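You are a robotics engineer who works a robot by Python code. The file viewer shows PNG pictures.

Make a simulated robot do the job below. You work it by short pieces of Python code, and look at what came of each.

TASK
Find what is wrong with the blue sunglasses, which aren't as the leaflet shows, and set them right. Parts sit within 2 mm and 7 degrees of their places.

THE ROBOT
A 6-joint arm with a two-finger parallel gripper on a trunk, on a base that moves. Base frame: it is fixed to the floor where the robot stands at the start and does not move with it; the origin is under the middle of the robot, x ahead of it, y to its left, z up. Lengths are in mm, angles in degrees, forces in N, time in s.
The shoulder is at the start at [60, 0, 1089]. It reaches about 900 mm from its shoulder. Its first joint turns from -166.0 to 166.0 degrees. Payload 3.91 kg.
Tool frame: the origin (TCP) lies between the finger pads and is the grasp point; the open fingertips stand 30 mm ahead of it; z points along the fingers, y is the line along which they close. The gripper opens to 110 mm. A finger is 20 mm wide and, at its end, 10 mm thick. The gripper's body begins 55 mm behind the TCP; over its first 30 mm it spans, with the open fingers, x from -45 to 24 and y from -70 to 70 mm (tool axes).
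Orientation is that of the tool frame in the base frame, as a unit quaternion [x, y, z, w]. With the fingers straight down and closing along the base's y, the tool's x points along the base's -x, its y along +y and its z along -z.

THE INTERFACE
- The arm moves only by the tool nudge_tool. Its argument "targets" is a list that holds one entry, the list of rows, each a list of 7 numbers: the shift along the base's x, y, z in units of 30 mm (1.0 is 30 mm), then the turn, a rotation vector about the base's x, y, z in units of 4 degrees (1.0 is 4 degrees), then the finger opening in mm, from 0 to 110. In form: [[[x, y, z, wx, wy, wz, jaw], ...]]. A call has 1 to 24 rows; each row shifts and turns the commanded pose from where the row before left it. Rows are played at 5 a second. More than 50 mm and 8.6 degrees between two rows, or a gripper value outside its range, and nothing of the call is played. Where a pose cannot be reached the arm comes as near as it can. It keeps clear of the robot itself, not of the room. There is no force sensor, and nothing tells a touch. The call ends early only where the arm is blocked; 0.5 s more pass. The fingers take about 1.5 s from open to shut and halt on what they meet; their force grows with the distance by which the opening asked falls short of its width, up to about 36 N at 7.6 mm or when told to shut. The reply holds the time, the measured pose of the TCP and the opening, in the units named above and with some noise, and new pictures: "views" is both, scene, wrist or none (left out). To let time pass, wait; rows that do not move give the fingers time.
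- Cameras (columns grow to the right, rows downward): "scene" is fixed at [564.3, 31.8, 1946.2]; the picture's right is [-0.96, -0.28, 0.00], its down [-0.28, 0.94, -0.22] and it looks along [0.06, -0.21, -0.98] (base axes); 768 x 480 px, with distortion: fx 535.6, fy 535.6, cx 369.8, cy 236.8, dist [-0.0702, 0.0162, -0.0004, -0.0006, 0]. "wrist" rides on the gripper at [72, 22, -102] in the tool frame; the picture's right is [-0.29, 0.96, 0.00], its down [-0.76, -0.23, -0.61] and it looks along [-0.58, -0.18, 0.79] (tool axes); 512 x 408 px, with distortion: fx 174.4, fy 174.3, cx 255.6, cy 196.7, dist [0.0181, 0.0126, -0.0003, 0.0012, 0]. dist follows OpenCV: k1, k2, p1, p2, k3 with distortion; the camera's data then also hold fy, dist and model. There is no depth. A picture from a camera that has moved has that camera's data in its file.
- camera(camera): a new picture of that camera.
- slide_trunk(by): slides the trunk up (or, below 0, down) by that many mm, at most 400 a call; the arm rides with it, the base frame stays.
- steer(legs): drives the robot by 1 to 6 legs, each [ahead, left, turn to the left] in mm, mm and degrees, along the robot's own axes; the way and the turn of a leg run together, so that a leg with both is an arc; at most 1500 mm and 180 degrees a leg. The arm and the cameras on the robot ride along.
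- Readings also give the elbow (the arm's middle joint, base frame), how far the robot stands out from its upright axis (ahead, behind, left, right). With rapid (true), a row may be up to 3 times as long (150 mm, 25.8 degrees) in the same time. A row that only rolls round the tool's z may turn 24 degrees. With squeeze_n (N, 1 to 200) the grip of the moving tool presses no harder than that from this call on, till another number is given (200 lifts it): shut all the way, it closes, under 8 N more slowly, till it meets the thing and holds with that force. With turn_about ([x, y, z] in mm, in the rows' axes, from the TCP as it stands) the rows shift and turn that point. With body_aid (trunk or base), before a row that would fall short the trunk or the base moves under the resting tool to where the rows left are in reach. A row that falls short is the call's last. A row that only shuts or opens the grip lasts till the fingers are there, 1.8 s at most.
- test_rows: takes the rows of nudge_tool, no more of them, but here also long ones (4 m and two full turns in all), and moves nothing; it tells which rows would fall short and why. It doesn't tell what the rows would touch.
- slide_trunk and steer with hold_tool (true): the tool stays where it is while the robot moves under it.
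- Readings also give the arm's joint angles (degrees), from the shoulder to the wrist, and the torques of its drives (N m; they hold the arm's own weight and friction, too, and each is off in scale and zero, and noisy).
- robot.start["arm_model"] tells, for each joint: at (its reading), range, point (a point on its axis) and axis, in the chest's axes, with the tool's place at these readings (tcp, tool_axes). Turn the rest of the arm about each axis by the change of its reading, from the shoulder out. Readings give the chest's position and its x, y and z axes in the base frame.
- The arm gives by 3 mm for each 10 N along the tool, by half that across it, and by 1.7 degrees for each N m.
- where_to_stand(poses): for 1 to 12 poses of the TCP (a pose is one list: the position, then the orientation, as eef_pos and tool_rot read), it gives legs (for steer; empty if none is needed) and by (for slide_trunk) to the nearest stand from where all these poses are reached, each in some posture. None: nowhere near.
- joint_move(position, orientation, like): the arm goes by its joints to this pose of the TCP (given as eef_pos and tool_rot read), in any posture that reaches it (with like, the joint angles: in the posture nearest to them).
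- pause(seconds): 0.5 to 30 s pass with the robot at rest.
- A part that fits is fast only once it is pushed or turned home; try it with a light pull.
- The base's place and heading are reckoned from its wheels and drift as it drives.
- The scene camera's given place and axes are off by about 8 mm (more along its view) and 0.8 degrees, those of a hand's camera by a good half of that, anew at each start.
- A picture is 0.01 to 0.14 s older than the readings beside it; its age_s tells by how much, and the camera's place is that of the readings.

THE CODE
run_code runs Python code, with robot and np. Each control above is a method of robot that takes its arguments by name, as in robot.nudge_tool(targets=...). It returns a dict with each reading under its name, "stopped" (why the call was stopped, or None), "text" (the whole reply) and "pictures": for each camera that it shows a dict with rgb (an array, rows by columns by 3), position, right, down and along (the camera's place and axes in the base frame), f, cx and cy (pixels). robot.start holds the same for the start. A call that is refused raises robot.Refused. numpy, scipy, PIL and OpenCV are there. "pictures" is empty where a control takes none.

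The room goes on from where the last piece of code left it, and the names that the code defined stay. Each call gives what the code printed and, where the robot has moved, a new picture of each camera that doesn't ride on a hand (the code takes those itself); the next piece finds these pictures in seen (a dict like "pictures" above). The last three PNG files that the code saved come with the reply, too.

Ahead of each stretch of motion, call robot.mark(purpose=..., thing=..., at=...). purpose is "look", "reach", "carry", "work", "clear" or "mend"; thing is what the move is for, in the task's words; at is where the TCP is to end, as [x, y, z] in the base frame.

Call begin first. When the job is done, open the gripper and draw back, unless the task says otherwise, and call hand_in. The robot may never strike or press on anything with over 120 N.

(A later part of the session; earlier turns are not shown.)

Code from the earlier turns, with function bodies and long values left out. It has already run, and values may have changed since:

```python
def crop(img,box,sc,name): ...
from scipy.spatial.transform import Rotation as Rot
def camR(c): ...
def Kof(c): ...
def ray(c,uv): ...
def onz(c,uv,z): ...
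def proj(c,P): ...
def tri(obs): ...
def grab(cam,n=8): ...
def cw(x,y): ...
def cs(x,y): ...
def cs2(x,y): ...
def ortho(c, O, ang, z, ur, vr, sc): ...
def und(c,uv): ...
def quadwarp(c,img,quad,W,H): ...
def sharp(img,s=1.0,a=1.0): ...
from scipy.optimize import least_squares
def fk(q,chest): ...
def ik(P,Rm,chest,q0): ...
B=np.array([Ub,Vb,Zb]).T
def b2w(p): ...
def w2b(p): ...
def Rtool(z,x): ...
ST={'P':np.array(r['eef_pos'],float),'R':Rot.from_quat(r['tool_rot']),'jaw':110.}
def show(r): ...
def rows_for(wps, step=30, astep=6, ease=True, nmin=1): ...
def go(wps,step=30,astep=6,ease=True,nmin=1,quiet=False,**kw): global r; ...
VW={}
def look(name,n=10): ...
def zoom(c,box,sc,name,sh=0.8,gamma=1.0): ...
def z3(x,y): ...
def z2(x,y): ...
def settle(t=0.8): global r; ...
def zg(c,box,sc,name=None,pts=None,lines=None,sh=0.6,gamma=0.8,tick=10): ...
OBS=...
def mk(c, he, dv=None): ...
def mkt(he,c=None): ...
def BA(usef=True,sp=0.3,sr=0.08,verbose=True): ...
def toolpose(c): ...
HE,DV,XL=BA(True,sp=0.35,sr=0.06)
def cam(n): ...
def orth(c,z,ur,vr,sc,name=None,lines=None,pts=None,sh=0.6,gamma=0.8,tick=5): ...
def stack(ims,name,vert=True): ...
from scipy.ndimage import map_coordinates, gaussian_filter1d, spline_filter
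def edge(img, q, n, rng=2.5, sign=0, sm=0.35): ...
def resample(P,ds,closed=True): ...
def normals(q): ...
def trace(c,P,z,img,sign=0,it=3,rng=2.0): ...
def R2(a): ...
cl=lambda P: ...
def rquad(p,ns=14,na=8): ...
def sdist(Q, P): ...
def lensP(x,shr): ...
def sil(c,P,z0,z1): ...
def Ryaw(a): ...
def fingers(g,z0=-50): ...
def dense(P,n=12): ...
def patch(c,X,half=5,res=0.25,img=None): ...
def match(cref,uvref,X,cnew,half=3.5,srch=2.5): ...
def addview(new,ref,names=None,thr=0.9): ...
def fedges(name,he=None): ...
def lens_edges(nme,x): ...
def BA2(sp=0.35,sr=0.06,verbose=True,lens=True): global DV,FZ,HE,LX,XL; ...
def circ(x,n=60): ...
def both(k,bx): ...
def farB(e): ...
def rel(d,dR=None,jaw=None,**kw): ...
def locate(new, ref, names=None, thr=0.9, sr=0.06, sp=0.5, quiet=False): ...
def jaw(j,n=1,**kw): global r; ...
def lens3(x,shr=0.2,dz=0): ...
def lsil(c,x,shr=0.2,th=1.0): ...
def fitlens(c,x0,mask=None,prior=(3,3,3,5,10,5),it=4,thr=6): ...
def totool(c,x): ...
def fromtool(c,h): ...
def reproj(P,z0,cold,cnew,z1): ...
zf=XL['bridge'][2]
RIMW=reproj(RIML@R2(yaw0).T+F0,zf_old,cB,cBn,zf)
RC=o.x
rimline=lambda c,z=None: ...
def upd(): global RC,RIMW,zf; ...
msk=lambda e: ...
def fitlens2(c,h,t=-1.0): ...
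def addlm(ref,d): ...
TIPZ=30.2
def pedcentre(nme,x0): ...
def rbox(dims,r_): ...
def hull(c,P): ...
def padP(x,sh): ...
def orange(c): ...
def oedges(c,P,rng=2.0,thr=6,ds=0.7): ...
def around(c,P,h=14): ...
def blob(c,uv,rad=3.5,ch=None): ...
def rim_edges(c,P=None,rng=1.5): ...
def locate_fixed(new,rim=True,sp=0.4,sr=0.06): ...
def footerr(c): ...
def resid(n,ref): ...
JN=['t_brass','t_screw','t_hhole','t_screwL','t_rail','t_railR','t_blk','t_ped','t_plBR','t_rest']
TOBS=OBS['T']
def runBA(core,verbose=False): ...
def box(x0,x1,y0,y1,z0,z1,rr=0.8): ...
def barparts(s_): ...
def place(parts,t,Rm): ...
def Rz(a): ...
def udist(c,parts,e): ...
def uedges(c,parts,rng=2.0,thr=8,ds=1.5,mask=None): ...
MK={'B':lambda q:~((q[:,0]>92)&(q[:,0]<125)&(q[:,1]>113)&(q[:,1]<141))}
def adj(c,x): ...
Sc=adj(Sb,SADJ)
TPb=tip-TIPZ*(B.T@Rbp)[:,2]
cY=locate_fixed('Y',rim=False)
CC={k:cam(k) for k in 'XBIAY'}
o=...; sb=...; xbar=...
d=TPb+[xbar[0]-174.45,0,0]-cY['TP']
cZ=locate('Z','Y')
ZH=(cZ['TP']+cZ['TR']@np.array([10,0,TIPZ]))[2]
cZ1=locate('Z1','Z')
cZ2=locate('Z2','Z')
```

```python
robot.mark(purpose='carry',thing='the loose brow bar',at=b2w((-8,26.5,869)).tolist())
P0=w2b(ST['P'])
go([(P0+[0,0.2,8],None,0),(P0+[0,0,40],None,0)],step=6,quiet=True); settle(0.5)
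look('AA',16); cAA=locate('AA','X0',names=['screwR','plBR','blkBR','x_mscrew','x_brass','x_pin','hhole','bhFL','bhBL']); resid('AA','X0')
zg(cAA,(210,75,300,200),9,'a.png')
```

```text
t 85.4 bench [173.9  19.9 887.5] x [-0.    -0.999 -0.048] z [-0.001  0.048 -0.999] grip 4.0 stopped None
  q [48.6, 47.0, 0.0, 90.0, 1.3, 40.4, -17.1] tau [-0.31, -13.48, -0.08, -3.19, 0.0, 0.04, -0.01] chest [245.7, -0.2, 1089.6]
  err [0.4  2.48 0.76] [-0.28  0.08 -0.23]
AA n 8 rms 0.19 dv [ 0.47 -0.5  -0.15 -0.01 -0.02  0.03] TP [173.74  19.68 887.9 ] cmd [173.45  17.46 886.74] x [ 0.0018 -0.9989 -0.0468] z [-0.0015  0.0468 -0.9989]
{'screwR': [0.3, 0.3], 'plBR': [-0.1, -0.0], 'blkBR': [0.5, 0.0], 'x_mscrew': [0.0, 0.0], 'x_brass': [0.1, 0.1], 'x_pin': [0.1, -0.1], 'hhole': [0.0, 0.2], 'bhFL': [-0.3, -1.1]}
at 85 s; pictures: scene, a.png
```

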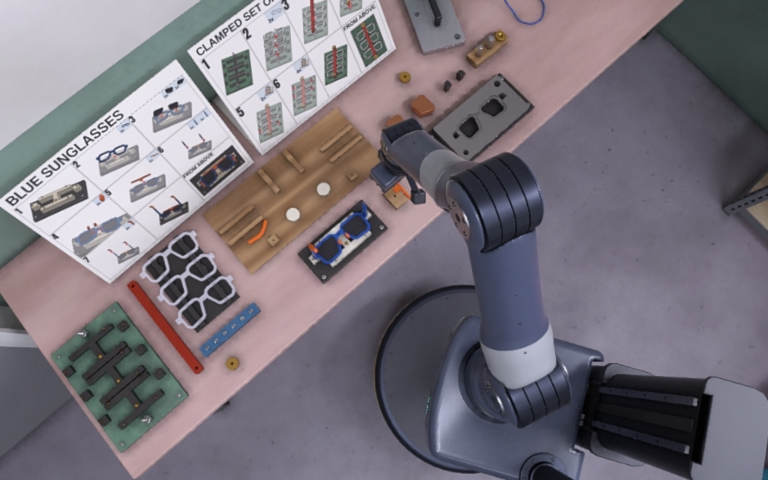

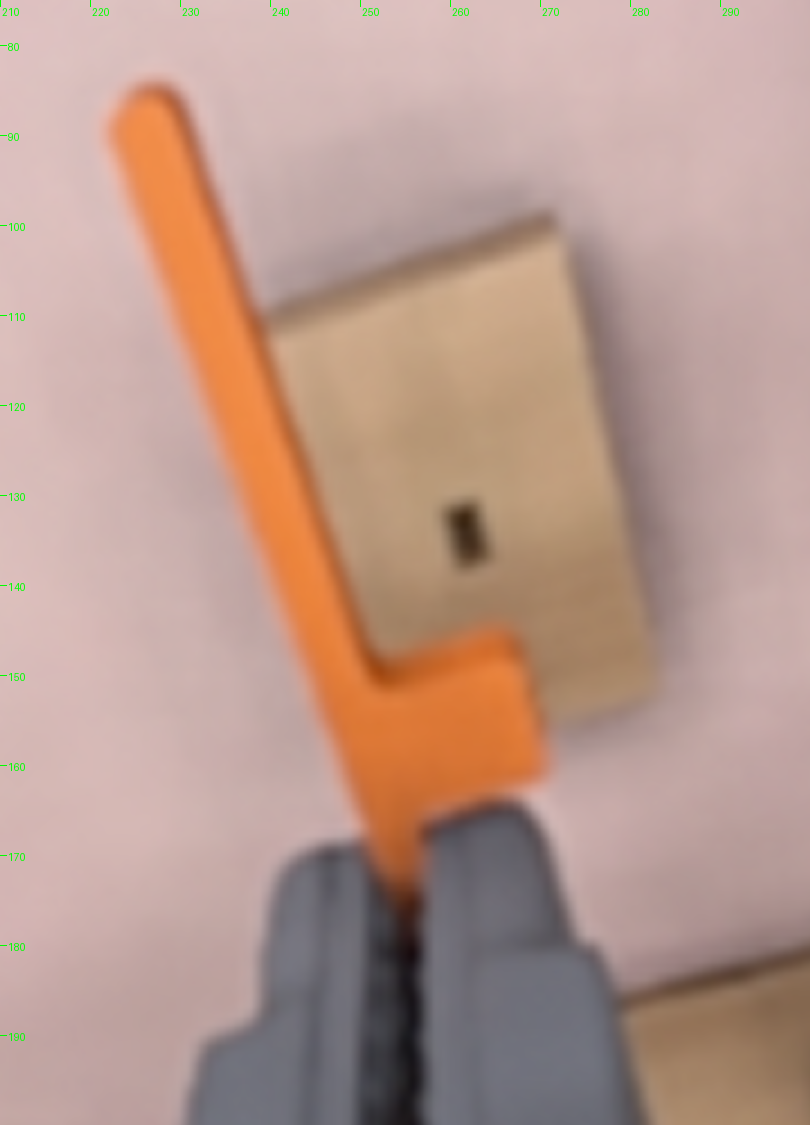

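```python
uv=blob(cAA,(261.8,134.2),5.5); HB=onz(cAA,uv,ZH)[0]; print(HB)
PEGB=cZ2['TR'].T@(HB-cZ2['TP']); print('bar foot in tool',PEGB)
# bar pose in the hand, from its outline, bottom on the block
xb2=np.r_[xbar[:2],ZH,xbar[3]]
for it in range(3):
    e=uedges(cZ2,place(barparts(sb),xb2[:3],Rz(xb2[3])),1.5,mask=lambda q:q[:,1]<168)
    y=least_squares(lambda y:udist(cZ2,place(barparts(sb),np.r_[y[:2],ZH],Rz(y[2])),e),xb2[[0,1,3]],loss='soft_l1',f_scale=0.2).x; xb2[[0,1,3]]=y
print('bar',xb2.round(2),'peg in bar',(Rz(xb2[3]).T@(HB-xb2[:3])).round(2))
hB=(cZ2['TR'].T@(xb2[:3]-cZ2['TP']),cZ2['TR'].T@Rz(xb2[3]))
def barcheck(c,h):
    def pose(y): return c['TP']+c['TR']@(h[0]+[y[0],y[1],0]), c['TR']@Rot.from_rotvec(np.radians([0,y[3],y[2]])).as_matrix()@h[1]
    y=np.array([.1,.1,.1,.1])
    for it in range(3):
        e=uedges(c,place(barparts(sb),*pose(y)),1.5,mask=lambda q:q[:,1]<168)
        y=least_squares(lambda y:np.r_[udist(c,place(barparts(sb),*pose(y)),e),y*0.1],y,loss='soft_l1',f_scale=0.2).x
    print('bar shift in hand (x,y,yaw,pitch)',y.round(2)); return y
barcheck(cZ2,hB); barcheck(cAA,hB)
FYAW=1.3
Rpl=Rz(FYAW)@hB[1].T; print(Rpl.round(3))
Pt=np.array([9.1,14.3,zf+13])-Rpl@PEGB; print(Pt)
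offs=np.array([1.3,1.6,0.2])
Rm=lambda a:B@Rz(a)@Rpl
go([(np.array([160,72,895]),Rm(-60),None),(np.array([100,110,897]),Rm(-18),None),(np.array([15,100,897]),Rm(0),None),(np.array([Pt[0],72,895])-offs,Rm(0),None),(np.array([Pt[0],Pt[1]+4,889])-offs,Rm(0),None),(Pt-offs,Rm(0),None)],step=20,astep=7,quiet=True); settle(0.6)
c=look('AB',16); cAB=cam('AB'); print(cAB['TP'])
zoom(c,(0,0,512,300),3,'c.png')
```

```text
[162.80195179   1.71130928 815.7543477 ]
bar foot in tool [19.65183299 12.0687102  31.51752755]
bar [175.38   2.86 815.75 -90.24] peg in bar [  1.21 -12.57   0.  ]
bar shift in hand (x,y,yaw,pitch) [-0.05 -0.   -0.13 -0.76]
bar shift in hand (x,y,yaw,pitch) [ 0.03  0.18 -0.59 -1.7 ]
[[ 0.999  0.029 -0.045]
 [ 0.028 -1.    -0.004]
 [-0.045  0.002 -0.999]]
[ -9.44257763  25.9166204  881.31131213]
t 91.6 bench [-10.   26.7 882.5] x [ 0.999  0.027 -0.047] z [-0.047 -0.007 -0.999] grip 4.0 stopped None
  q [26.3, 48.0, 0.0, 89.4, 3.9, 42.7, -88.2] tau [-0.33, -13.7, -0.16, -3.11, -0.02, 0.14, -0.03] chest [246.1, 0.2, 1089.6]
  err [0.71 2.41 1.39] [-0.19  0.08 -0.1 ]
[-10.14281448  26.93408214 882.42960252]
at 92 s; pictures: scene, c.png
```

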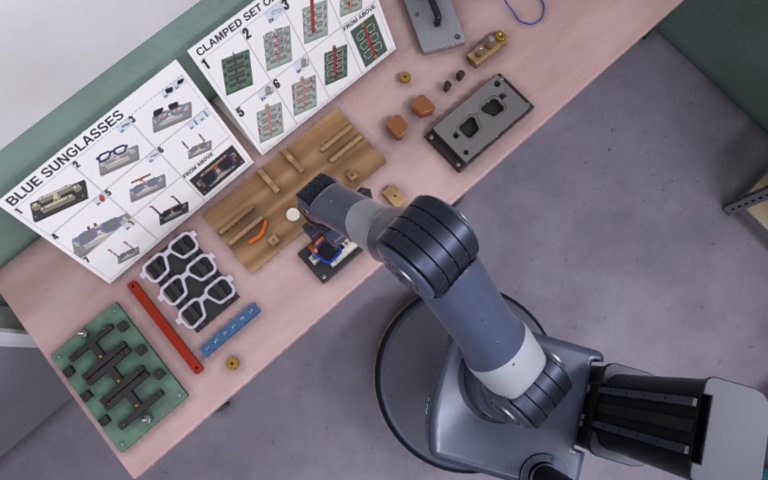

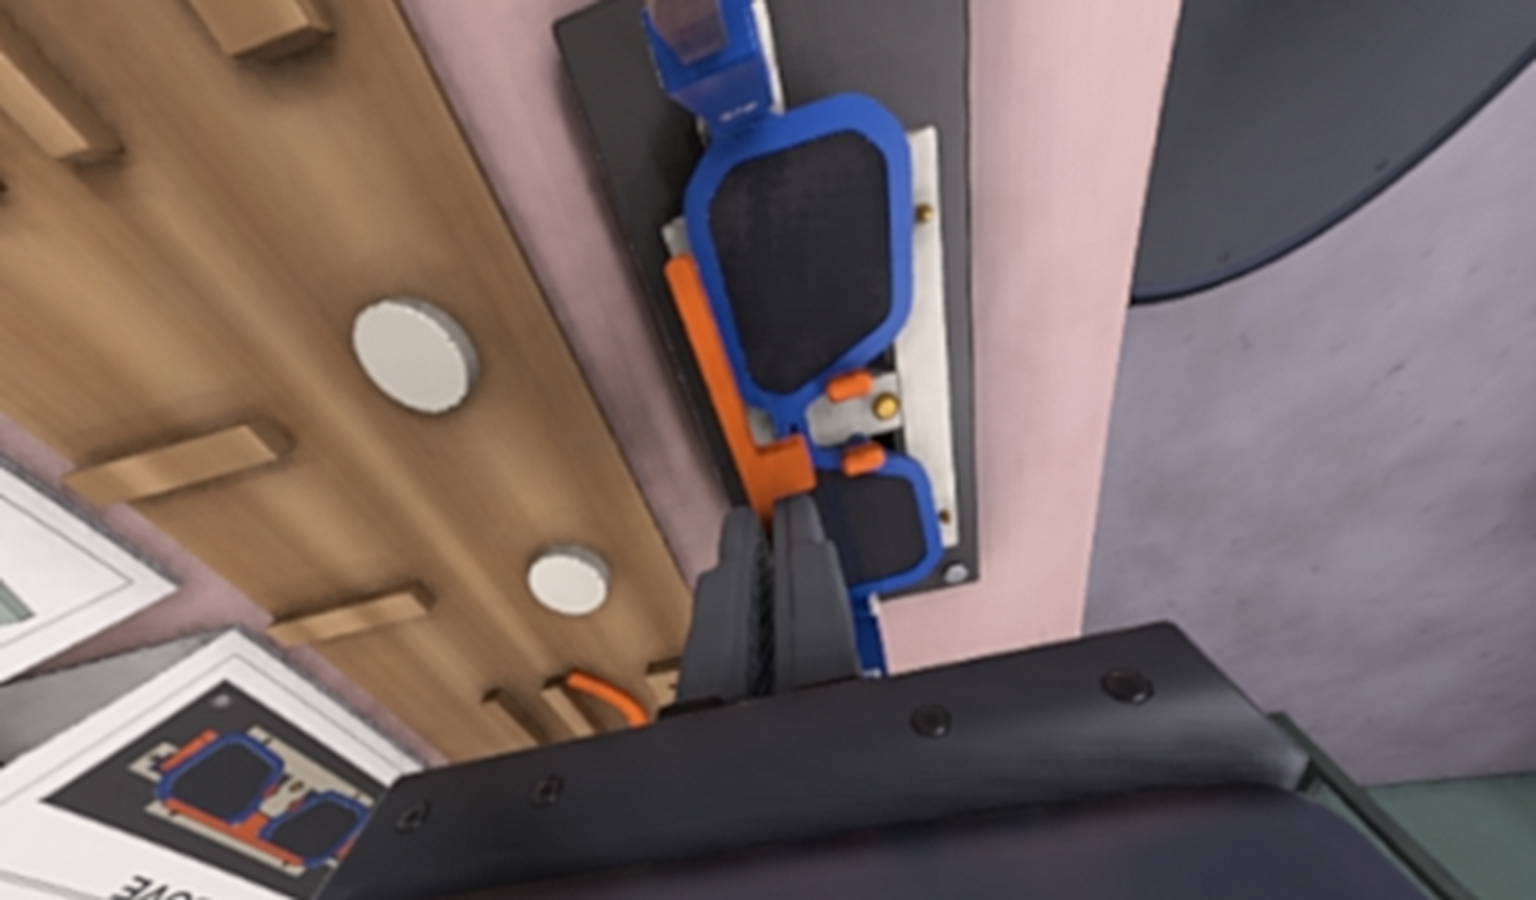

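```python
# frame-fixed model: right rim and its mirror image, about the bridge hole
FY0=RC[2]+0.59
RIMF=(RIMW-XL['bridge'][:2])@R2(np.radians(FY0)); RIMFL=(RIMF*[-1,1])[::-1]
def fw(P,fp,z=None): return np.c_[P@R2(np.radians(fp[2])).T+fp[:2],np.full(len(P),zf if z is None else z)]
def frame_edges(c,fp,mask=None,rng=1.8):
    out=[]
    for P in (RIMF,RIMFL):
        q=proj(c,fw(P,fp)); n=normals(q); n*=np.sign(((q-q.mean(0))*n).sum(1).mean())
        f_=c['rgb'].astype(float); off,st=edge(f_[...,2]-0.5*f_[...,0],q,n,rng,1); e=q+off[:,None]*n
        ins=(e-2.5*n).round().astype(int).clip(0,[511,407]); outs=(e+2*n).round().astype(int).clip(0,[511,407])
        a=f_[ins[:,1],ins[:,0]]; b=f_[outs[:,1],outs[:,0]]
        ok=(st>12)&(np.abs(a[:,2]-a[:,0])<25)&(a.mean(1)<75)&(b[:,2]-b[:,0]>45)&(q[:,1]>3)&(q[:,1]<400)
        if mask is not None: ok&=mask(q)
        out.append(e[ok])
    return out
def fit_frame(c,fp,mask=None):
    x=np.r_[fp,0.]
    for it in range(3):
        E=frame_edges(c,x[:3],mask)
        o=least_squares(lambda x:np.r_[np.concatenate([sdist(e,proj(c,fw(P,x[:3])))-x[3] for e,P in zip(E,(RIMF,RIMFL)) if len(e)]),x[3]*0.3],x,loss='soft_l1',f_scale=0.2); x=o.x
    print('frame',x.round(2),[len(e) for e in E],np.std(o.fun).round(2)); return x[:3],E
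OBS['AB']={'ped':pedcentre('AB',np.r_[XL['ped'],15.19]),'pedR':pedcentre('AB',np.r_[XL['pedR'],15.19])}
cT=cam('T'); OBS['T2']=dict(TOBS); VW['T2']=VW['T']; DV['T2']=DV['T']
for n in TOBS: XL[n]=onz(cT,TOBS[n],XL[n][2])[0]
for n in ['t_screwL','t_rail','t_railR','t_plBR','t_rest','t_brass']:
    uv,sc=match(cT,TOBS[n],XL[n],cAB); print(n,round(float(sc),3),end=' ')
    if sc>0.93: OBS['AB'][n]=tuple(uv)
cAB=locate_fixed('AB',rim=False)
fit_frame(cT,np.array([8,14.3,FY0])); 
FP,E=fit_frame(cAB,np.array([9,14.3,FY0]))
yb=barcheck(cAB,hB)
zg(cAB,(215,25,330,205),7,'a.png',lines=[cl(proj(cAB,fw(P,FP))) for P in (RIMF,RIMFL)],pts=np.vstack(E+[proj(cAB,np.r_[FP[:2],zf])]))
# tab faces
for nme in ['Z2','AA','AB']:
    c=cam(nme); ct=mkt(HE); f_=c['rgb'].astype(float)
    xs=np.arange(8,32,0.05); P=np.array([[x_,10.5,31.5+(x_-19.65)*(-0.045)] for x_ in xs]); q=proj(ct,P)
    prof=np.array([map_coordinates(f_[...,k],[q[:,1],q[:,0]],order=3) for k in range(3)]).T
    g=np.linalg.norm(gaussian_filter1d(prof,4,axis=0,order=1),axis=1); pk=[i for i in range(1,len(g)-1) if g[i]>g[i-1] and g[i]>g[i+1] and g[i]>0.5]
    print(nme,[(round(xs[i],2),round(g[i],1)) for i in pk])
print(mkt(HE)['position'])
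```

```text
t_screwL 0.958 t_rail 0.997 t_railR 0.993 t_plBR 0.975 t_rest 0.976 t_brass 0.808 AB dv [ 0.55 -0.79 -0.23 -0.   -0.    0.09  0.  ] TP [ -9.59  26.15 882.2 ] {'ped': [0.11, -0.1], 'pedR': [0.02, -0.16], 't_screwL': [0.03, 0.22], 't_rail': [0.09, -0.12], 't_railR': [0.15, 0.13], 't_plBR': [-0.61, 0.5], 't_rest': [-0.24, -0.3]}
frame [ 7.64 13.8   1.38  0.11] [86, 6] 0.21
frame [ 8.85 14.57  0.56  0.01] [86, 51] 0.26
bar shift in hand (x,y,yaw,pitch) [0.98 0.05 0.95 6.49]
Z2 [(np.float64(8.8), np.float64(2.7)), (np.float64(21.95), np.float64(2.4)), (np.float64(24.9), np.float64(1.5))]
AA [(np.float64(8.45), np.float64(2.8)), (np.float64(22.0), np.float64(0.7)), (np.float64(25.2), np.float64(1.4)), (np.float64(29.4), np.float64(0.6))]
AB [(np.float64(8.9), np.float64(2.2)), (np.float64(21.95), np.float64(1.3)), (np.float64(25.35), np.float64(2.6))]
[  75.12537039   21.84430175 -103.43651551]
at 92 s; pictures: a.png
```

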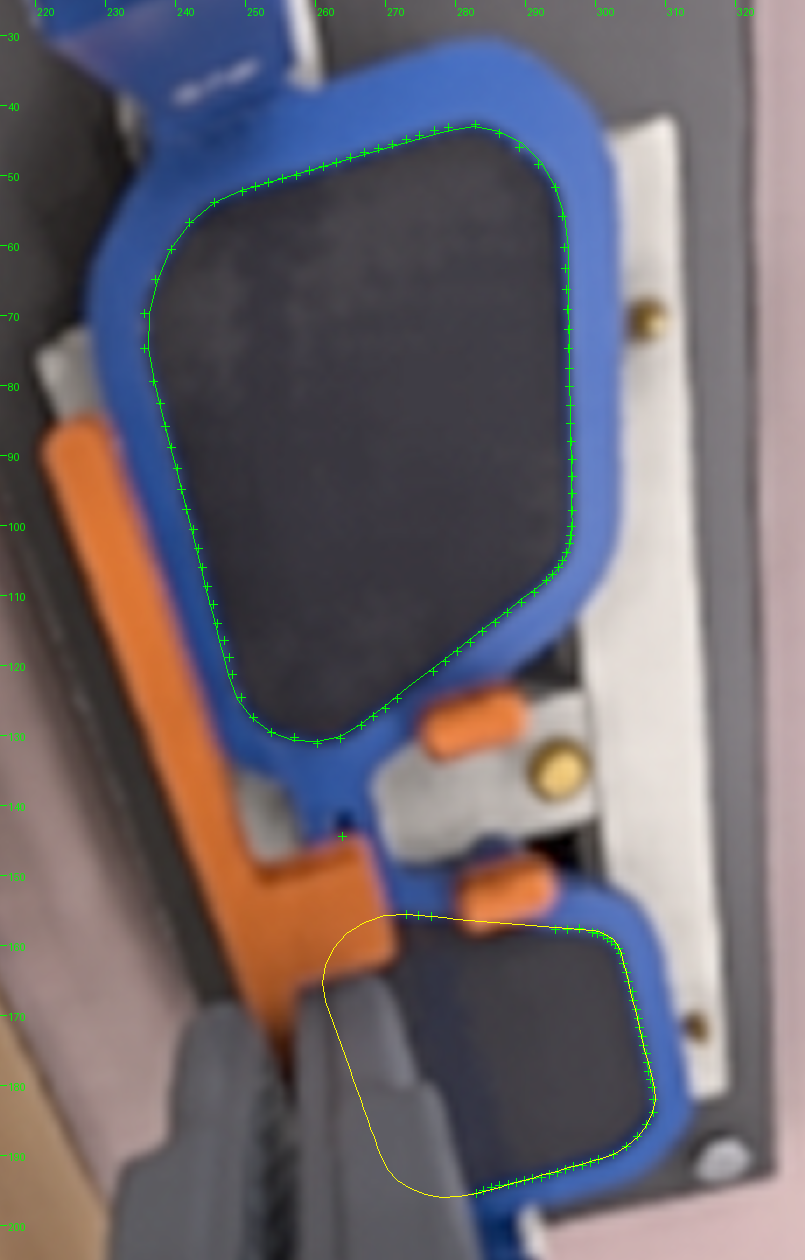

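```python
cV=locate('V','T2',names=JN)
ims=[orth(c_,zf,(-5,27),(0,30),16,tick=2,gamma=0.6,pts=[FP[:2]]) for c_ in (cam('B'),cV,cAB)]
stack(ims,'a.png',False)
print('V hole',onz(cV,blob(cV,proj(cV,XL['bridge']+[1,0,0])[0],4.2,2),zf).round(2)); fit_frame(cV,FP)
# right half of the bridge, V -> AB
for X in [(16,15,zf),(18,17,zf),(14,13,zf)]:
    uv,sc=match(cV,proj(cV,X)[0],np.array(X,float),cAB,half=4.5); print(sc,None if uv is None else (onz(cAB,uv,zf)[0]-X).round(2))
```

```text
V n 9 rms 0.18 dv [-0.28 -0.29  0.05  0.01 -0.    0.04] TP [ -2.35  -2.9  880.08] cmd [ -3.86  -4.63 880.06] x [ 0.9998  0.0196 -0.0045] z [-0.0045 -0.001  -1.    ]
V hole [[  8.8   14.09 835.96]]
frame [ 8.5  14.13  1.39  0.1 ] [87, 14] 0.2
0.7656697 [0.77 1.75 0.  ]
0.9022747 [1.53 2.25 0.  ]
0.66647875 [0.33 0.72 0.  ]
at 92 s; pictures: a.png
```

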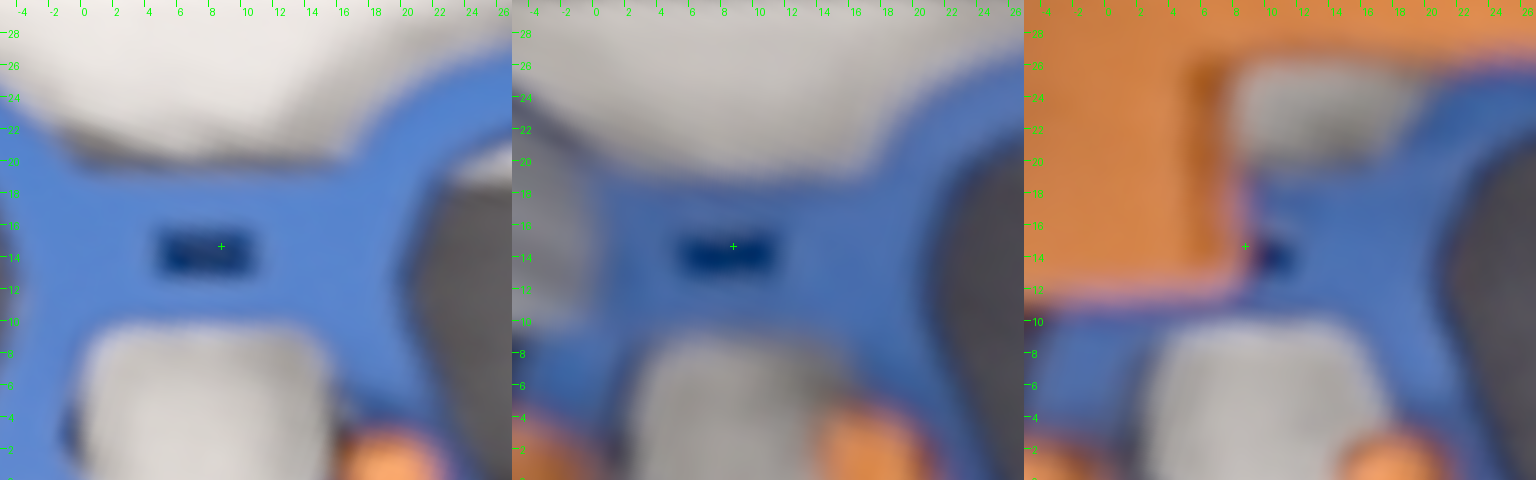

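```python
cAB=cam('AB'); OBS['AB']={}
addlm('AB',{'b_rimA':((283,41),zf),'b_rimB':((297,104),zf),'b_rimC':((260,131),zf),'b_rimD':((239,55),zf),'b_rimL':((303,157),zf),'b_rimL2':((307,189),zf),'b_brass':((295,135),833.5),'b_pin':((307.5,70.5),834),'b_rail':((311,42),831),'b_railL':((318,181),831),'b_screwL':((318,190.5),814.4),'b_ped':((145,137),814.3),'b_ped2':((190,204),814.3),'b_rest':((82,142),815.5),'b_plFL':((325.5,192.5),810.5)})
FN=['b_rimA','b_rimB','b_rimC','b_rimD','b_rimL','b_rimL2']; JN2=[n for n in OBS['AB'] if n not in FN]
HOLE=np.array([8.75,14.05,zf]); PEG=np.array([19.0,12.05,31.5])
e=footerr(cAB); print('bar yaw',np.degrees(Rot.from_matrix(cAB['TR']@hB[1]).as_rotvec()).round(2))
rel((-e[0],-e[1]+0.2,6.0-e[2]),step=2.5,quiet=True); settle(0.5)
look('AC',10); cU=locate('AC','AB'); e=footerr(cU)
```

```text
foot-hole [-0.46  0.38 13.97]
bar yaw [-0.18  0.02  1.28]
t 93.2 bench [-10.1  27.  873.9] x [ 0.999  0.027 -0.047] z [-0.047 -0.007 -0.999] grip 4.0 stopped None
  q [26.4, 49.0, 0.0, 89.5, 4.0, 41.6, -88.3] tau [-0.25, -13.8, -0.02, -2.89, -0.01, 0.15, 0.01] chest [246.1, 0.2, 1089.6]
  err [0.17 2.89 0.76] [-0.19  0.08 -0.1 ]
AC n 15 rms 0.2 dv [ 0.89 -0.69  0.55  0.02  0.01  0.08] TP [ -9.04  25.62 874.11] cmd [-10.28  24.14 873.14] x [ 0.9985  0.0275 -0.0464] z [-0.0462 -0.0064 -0.9989]
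  foot-hole [ 0.06 -0.16  5.86]
at 93 s; pictures: scene
```

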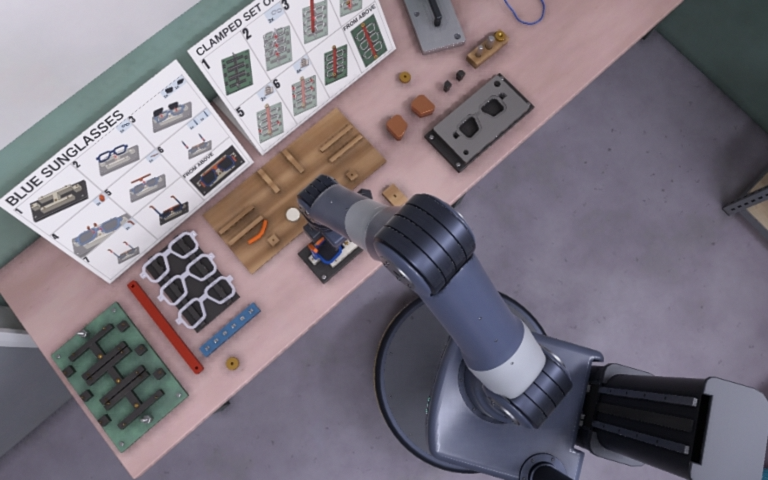

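```python
rel((-0.1,0,-4.6),step=1.0,quiet=True); settle(0.5)
look('AD',10); cU=locate('AD','AB'); e=footerr(cU); resid('AD','AB')
stack([zg(cam(k),(215,75,305,185),7,gamma=0.6) for k in ('AC','AD')],'a.png',False)
```

```text
t 95.2 bench [ -9.   26.3 869.1] x [ 0.999  0.027 -0.047] z [-0.047 -0.007 -0.999] grip 4.0 stopped None
  q [26.5, 49.6, 0.0, 89.4, 4.0, 41.1, -88.5] tau [0.44, -13.6, -0.1, -2.74, -0.21, 0.11, -0.05] chest [246.1, 0.4, 1089.6]
  err [1.42 2.2  0.56] [-0.19  0.08 -0.1 ]
AD n 15 rms 0.32 dv [ 0.3  -0.4   0.47  0.08  0.01  0.02] TP [ -8.62  25.77 869.56] cmd [-10.38  24.14 868.54] x [ 0.9986  0.0273 -0.0461] z [-0.046  -0.005  -0.9989]
  foot-hole [0.48 0.04 1.3 ]
{'b_rimA': [-0.1, 0.2], 'b_rimB': [-0.2, 0.1], 'b_rimC': [-0.4, -0.3], 'b_rimD': [-0.1, 0.1], 'b_rimL': [-0.5, 0.2], 'b_rimL2': [-0.9, 0.3], 'b_brass': [0.3, -0.1], 'b_pin': [0.3, -0.0], 'b_rail': [0.4, 0.1], 'b_railL': [0.3, -0.1], 'b_screwL': [0.2, -0.3], 'b_ped': [-0.2, -0.3], 'b_ped2': [0.7, 0.1], 'b_rest': [0.0, -0.3], 'b_plFL': [0.1, -0.1]}
at 95 s; pictures: scene, a.png
```

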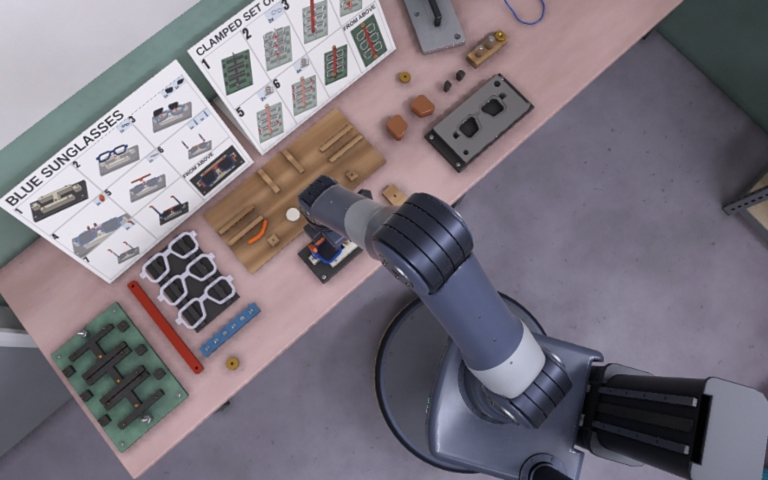

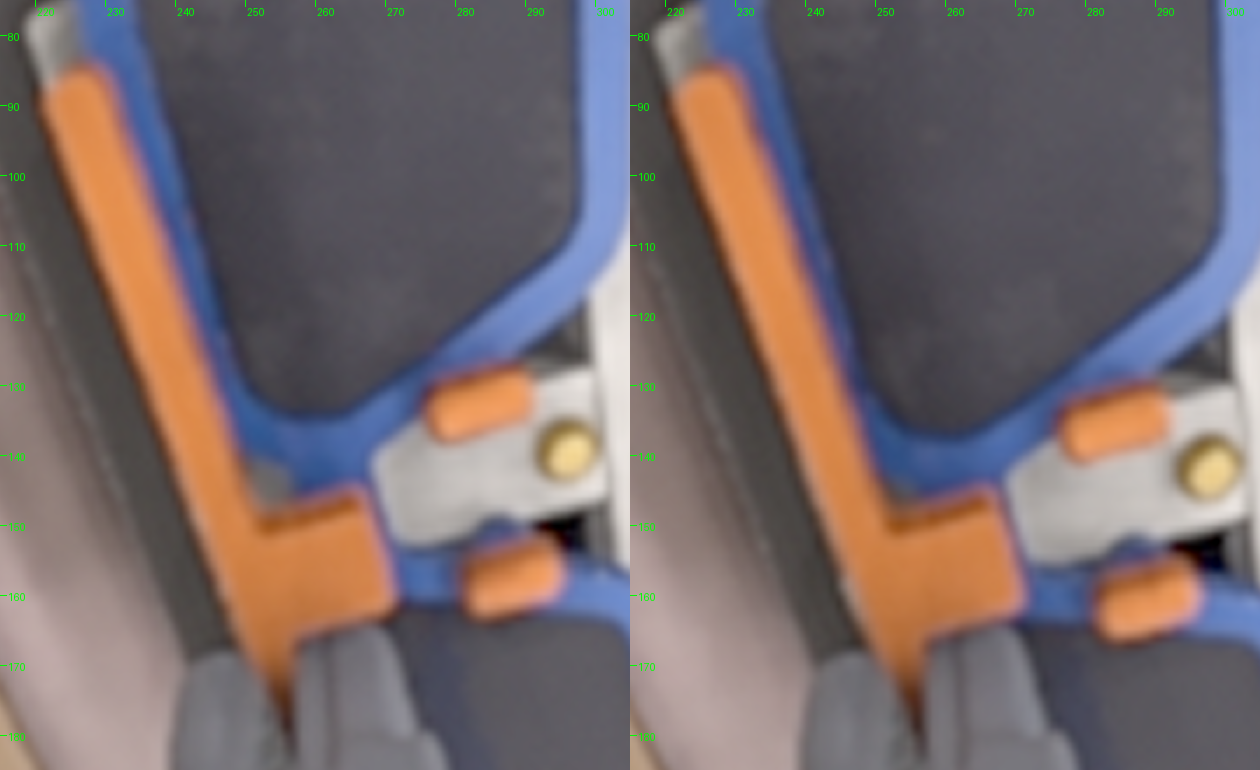

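```python
robot.mark(purpose='work',thing='the brow bar on the blue sunglasses',at=b2w((-9.3,25.7,868)).tolist())
rel((-0.2,0,-4.0),step=1.0,quiet=True); settle(0.5)
look('AE',10); cU=locate('AE','AB',names=JN2); e=footerr(cU); fit_frame(cU,FP)
stack([zg(cam(k),(215,75,305,185),7,gamma=0.6) for k in ('AD','AE')],'a.png',False)
```

```text
t 96.9 bench [-10.5  25.5 869.4] x [ 0.999  0.024 -0.043] z [-0.043 -0.004 -0.999] grip 4.0 stopped None
  q [26.4, 49.7, 0.0, 89.4, 3.7, 41.0, -88.1] tau [1.24, -10.51, -0.03, -1.74, -0.34, 0.0, -0.09] chest [245.7, 0.7, 1089.6]
  err [0.13 1.37 4.86] [-0.05 -0.13 -0.26]
AE n 9 rms 0.1 dv [0.68 0.15 0.23 0.   0.   0.06] TP [ -8.99  25.8  869.17] cmd [-10.58  24.14 864.54] x [ 0.9988  0.0264 -0.0424] z [-0.0423 -0.0048 -0.9991]
  foot-hole [0.22 0.06 0.98]
frame [ 8.9  15.28  0.19 -0.29] [73, 50] 0.31
at 97 s; pictures: scene, a.png
```

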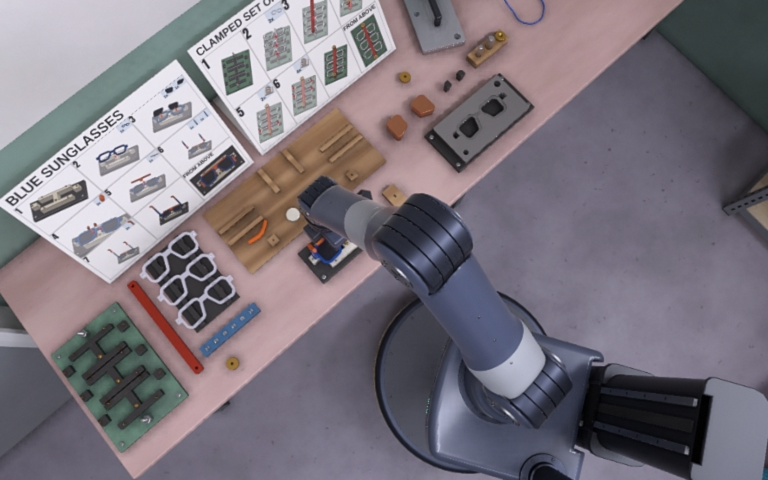

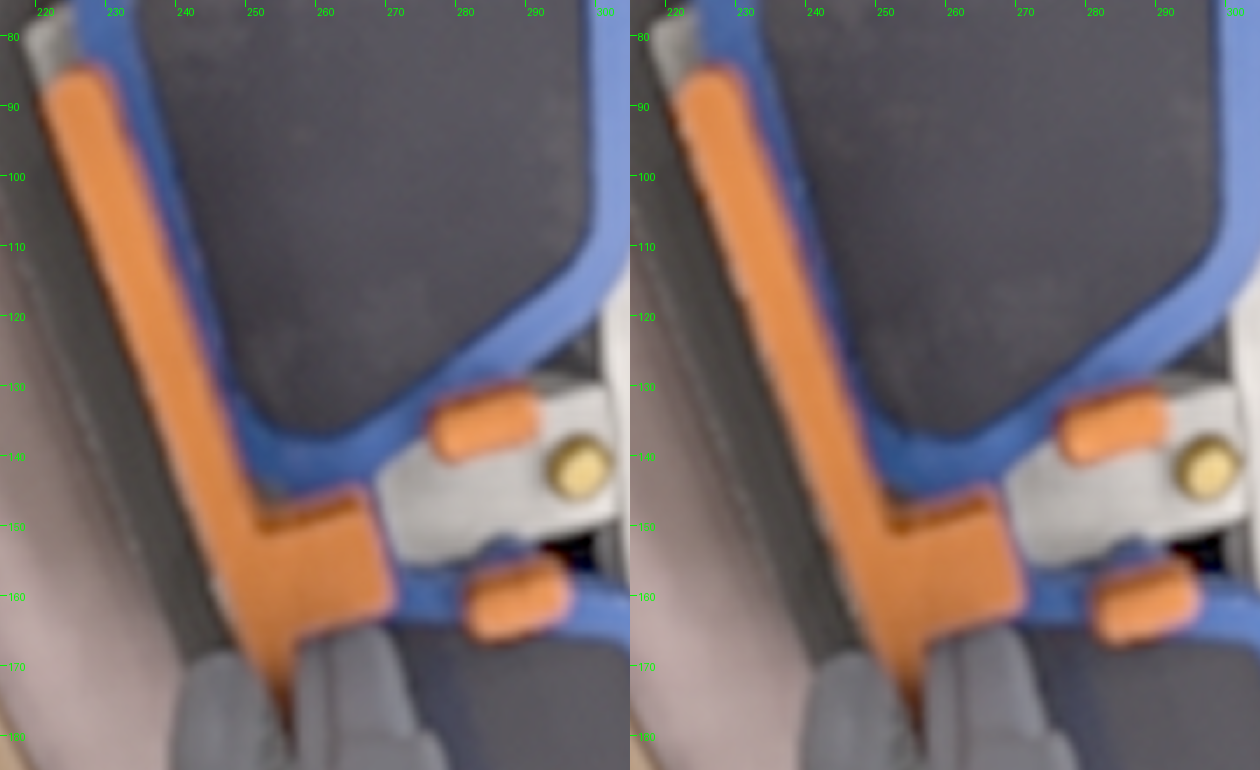

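```python
rel((0.2,0,3.8),step=2.5,quiet=True)
jaw(12,1)
P0=w2b(ST['P']); offs=np.array([1.4,1.5,0.5])
Rv=Ryaw(1.0)
go([(P0+[0,0,11],None,12),(np.array([9.0,19.5,881])-offs,Rv,0)],step=6,quiet=True,squeeze_n=30); settle(0.6)
look('AF',12); cF_=locate('AF','AB',names=JN2); FP2,_=fit_frame(cF_,FP)
zg(cF_,(200,60,330,230),7,'a.png',gamma=0.6)
```

```text
t 98.1 bench [ -9.8  25.4 869. ] x [ 0.999  0.024 -0.044] z [-0.044 -0.006 -0.999] grip 11.8 stopped None
  q [26.5, 49.6, 0.0, 89.5, 4.0, 40.9, -88.4] tau [-0.17, -13.72, -0.1, -2.98, 0.0, 0.19, -0.04] chest [246.1, 0.2, 1089.5]
t 100.4 bench [  8.7  18.8 881.9] x [ 1.     0.02  -0.002] z [-0.002 -0.004 -1.   ] grip 0.0 stopped None
  q [27.6, 47.2, 0.0, 91.3, 0.1, 41.7, -86.2] tau [-0.3, -13.26, -0.08, -2.94, -0.06, 0.11, -0.01] chest [246.0, 0.2, 1089.6]
  err [1.1  0.81 1.4 ] [-0.2   0.11  0.12]
AF n 9 rms 0.15 dv [ 0.08  0.17  0.09  0.01 -0.    0.06] TP [  9.58  19.11 881.82] cmd [  7.6  18.  880.5] x [ 0.9998  0.0199 -0.0014] z [-0.0013 -0.0041 -1.    ]
frame [ 8.49 15.17  0.24 -0.05] [60, 49] 0.24
at 100 s; pictures: scene, a.png
```

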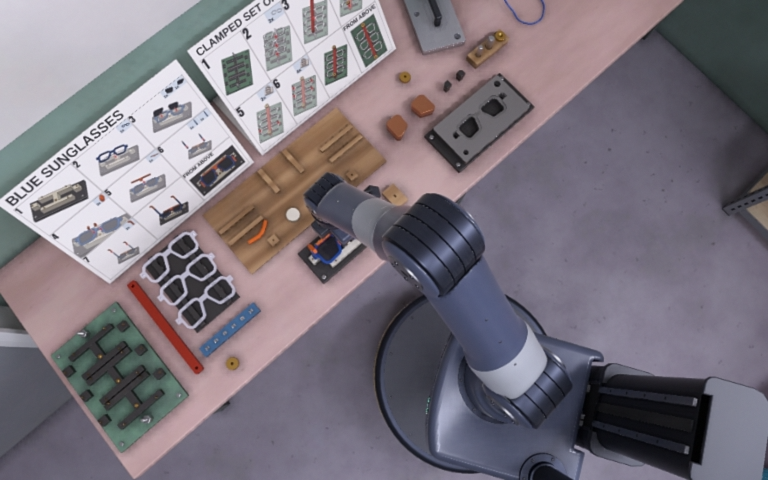

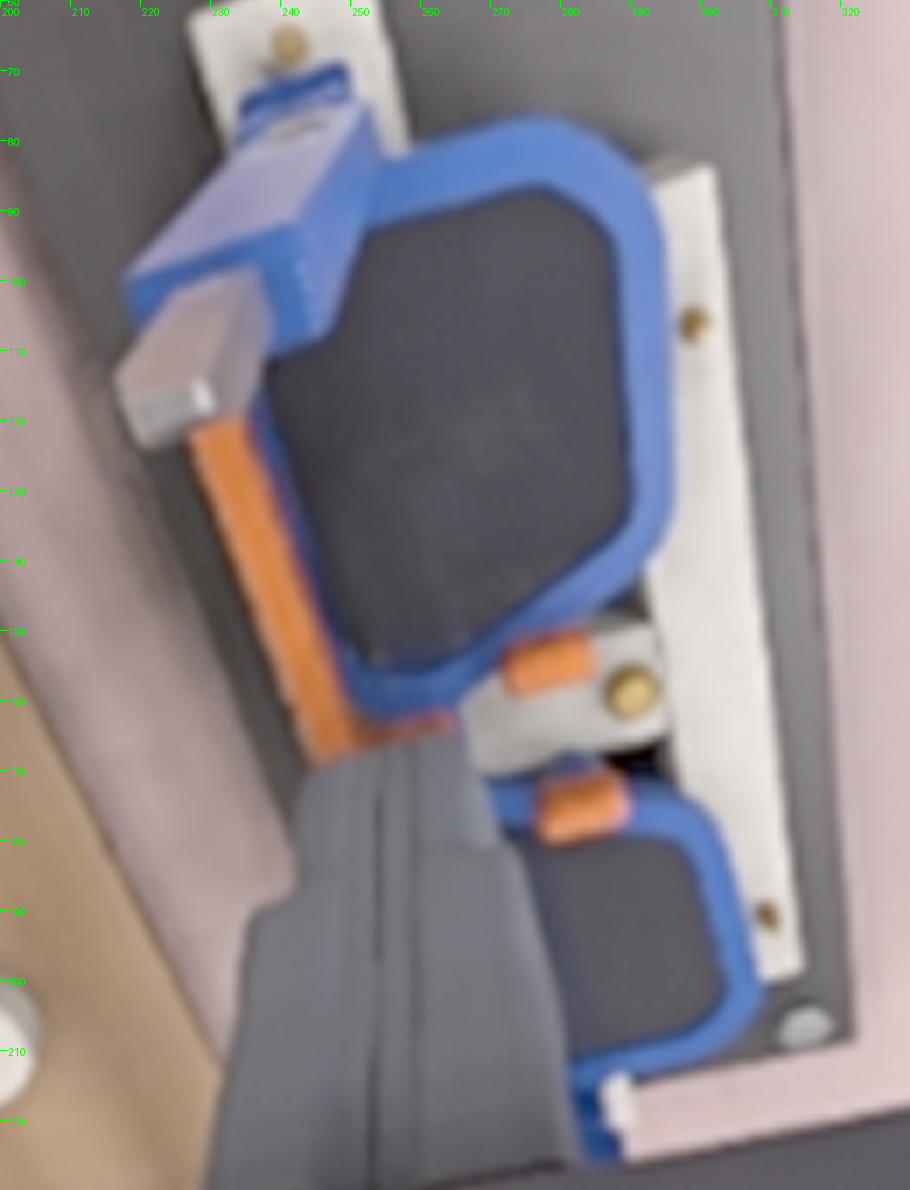

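```python
JN3=[n for n in OBS['AF']]
for i,dz in enumerate([-10.0,-4.5,-4.5]):
    rel((0,0,dz),step=2.2,quiet=True); settle(0.5)
    look('AG%d'%i,8); locate('AG%d'%i,'AF')
```

```text
t 102.3 bench [  8.9  19.9 875.4] x [ 1.     0.02  -0.001] z [-0.001 -0.002 -1.   ] grip 0.0 stopped None
  q [27.6, 48.1, 0.0, 91.3, 0.1, 40.7, -86.3] tau [0.36, -11.28, -0.33, -1.94, -0.25, 0.01, 0.0] chest [245.7, 0.5, 1089.6]
  err [1.34 1.91 4.9 ] [-0.1   0.05  0.12]
AG0 n 9 rms 0.15 dv [ 0.79  0.1  -0.35  0.01 -0.01  0.  ] TP [ 10.02  19.34 874.78] cmd [  7.6  18.  870.5] x [ 0.9998  0.0193 -0.0015] z [-0.0014 -0.0016 -1.    ]
t 103.6 bench [  8.8  19.9 875.1] x [1.    0.02  0.001] z [ 0.001  0.002 -1.   ] grip 0.0 stopped None
  q [27.5, 48.3, 0.0, 91.1, -0.2, 40.7, -85.8] tau [-0.29, -7.61, -0.12, -1.09, -0.02, -0.83, -0.01] chest [244.6, 0.9, 1089.4]
  err [1.21 1.94 9.1 ] [ 0.1  -0.05  0.12]
AG1 n 9 rms 0.17 dv [ 0.28 -0.16 -0.16 -0.01  0.   -0.03] TP [  9.8   19.25 874.35] cmd [  7.6  18.  866. ] x [0.9998 0.0182 0.0015] z [ 0.0015 -0.0005 -1.    ]
t 104.8 bench [  8.8  19.9 875. ] x [1.    0.02  0.002] z [ 0.002  0.004 -1.   ] grip 0.0 stopped None
  q [27.4, 48.4, 0.0, 91.0, -0.3, 40.6, -85.6] tau [-0.16, -4.24, 0.01, -0.05, -0.03, -1.26, -0.07] chest [244.1, 1.1, 1089.4]
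  err [ 1.21  1.94 13.5 ] [ 0.2  -0.11  0.12]
AG2 n 9 rms 0.11 dv [ 0.43 -0.64 -0.37 -0.03  0.01 -0.01] TP [  9.75  19.21 874.18] cmd [  7.6  18.  861.5] x [0.9998 0.0177 0.0026] z [ 0.0025  0.0016 -1.    ]
at 105 s; pictures: scene
```

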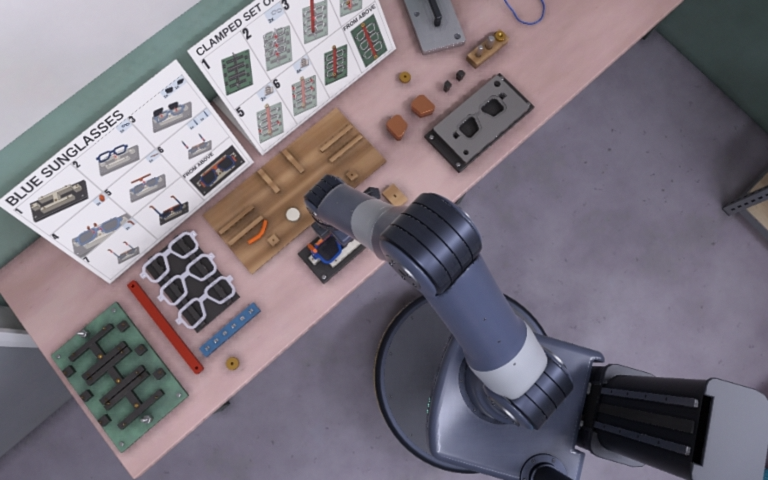

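```python
robot.mark(purpose='clear',thing='the brow bar on the blue sunglasses',at=b2w((9,19,895)).tolist())
rel((0,0,33),step=7,quiet=True)
stack([zg(cam('P'),(195,145,245,190),12,gamma=0.7),zg(cam('Q'),(190,160,240,205),12,gamma=0.7),zg(cam('AB'),(180,212,230,257),12,gamma=0.7)],'a.png',False)
stack([orth(cam('B'),811,(-160,-80),(110,160),12),orth(Sc,811,(-160,-80),(110,160),12)],'b.png')
zg(cam('A'),(305,105,370,160),16,'c.png')
```

```text
at 106 s; pictures: scene, a.png, b.png, c.png
```

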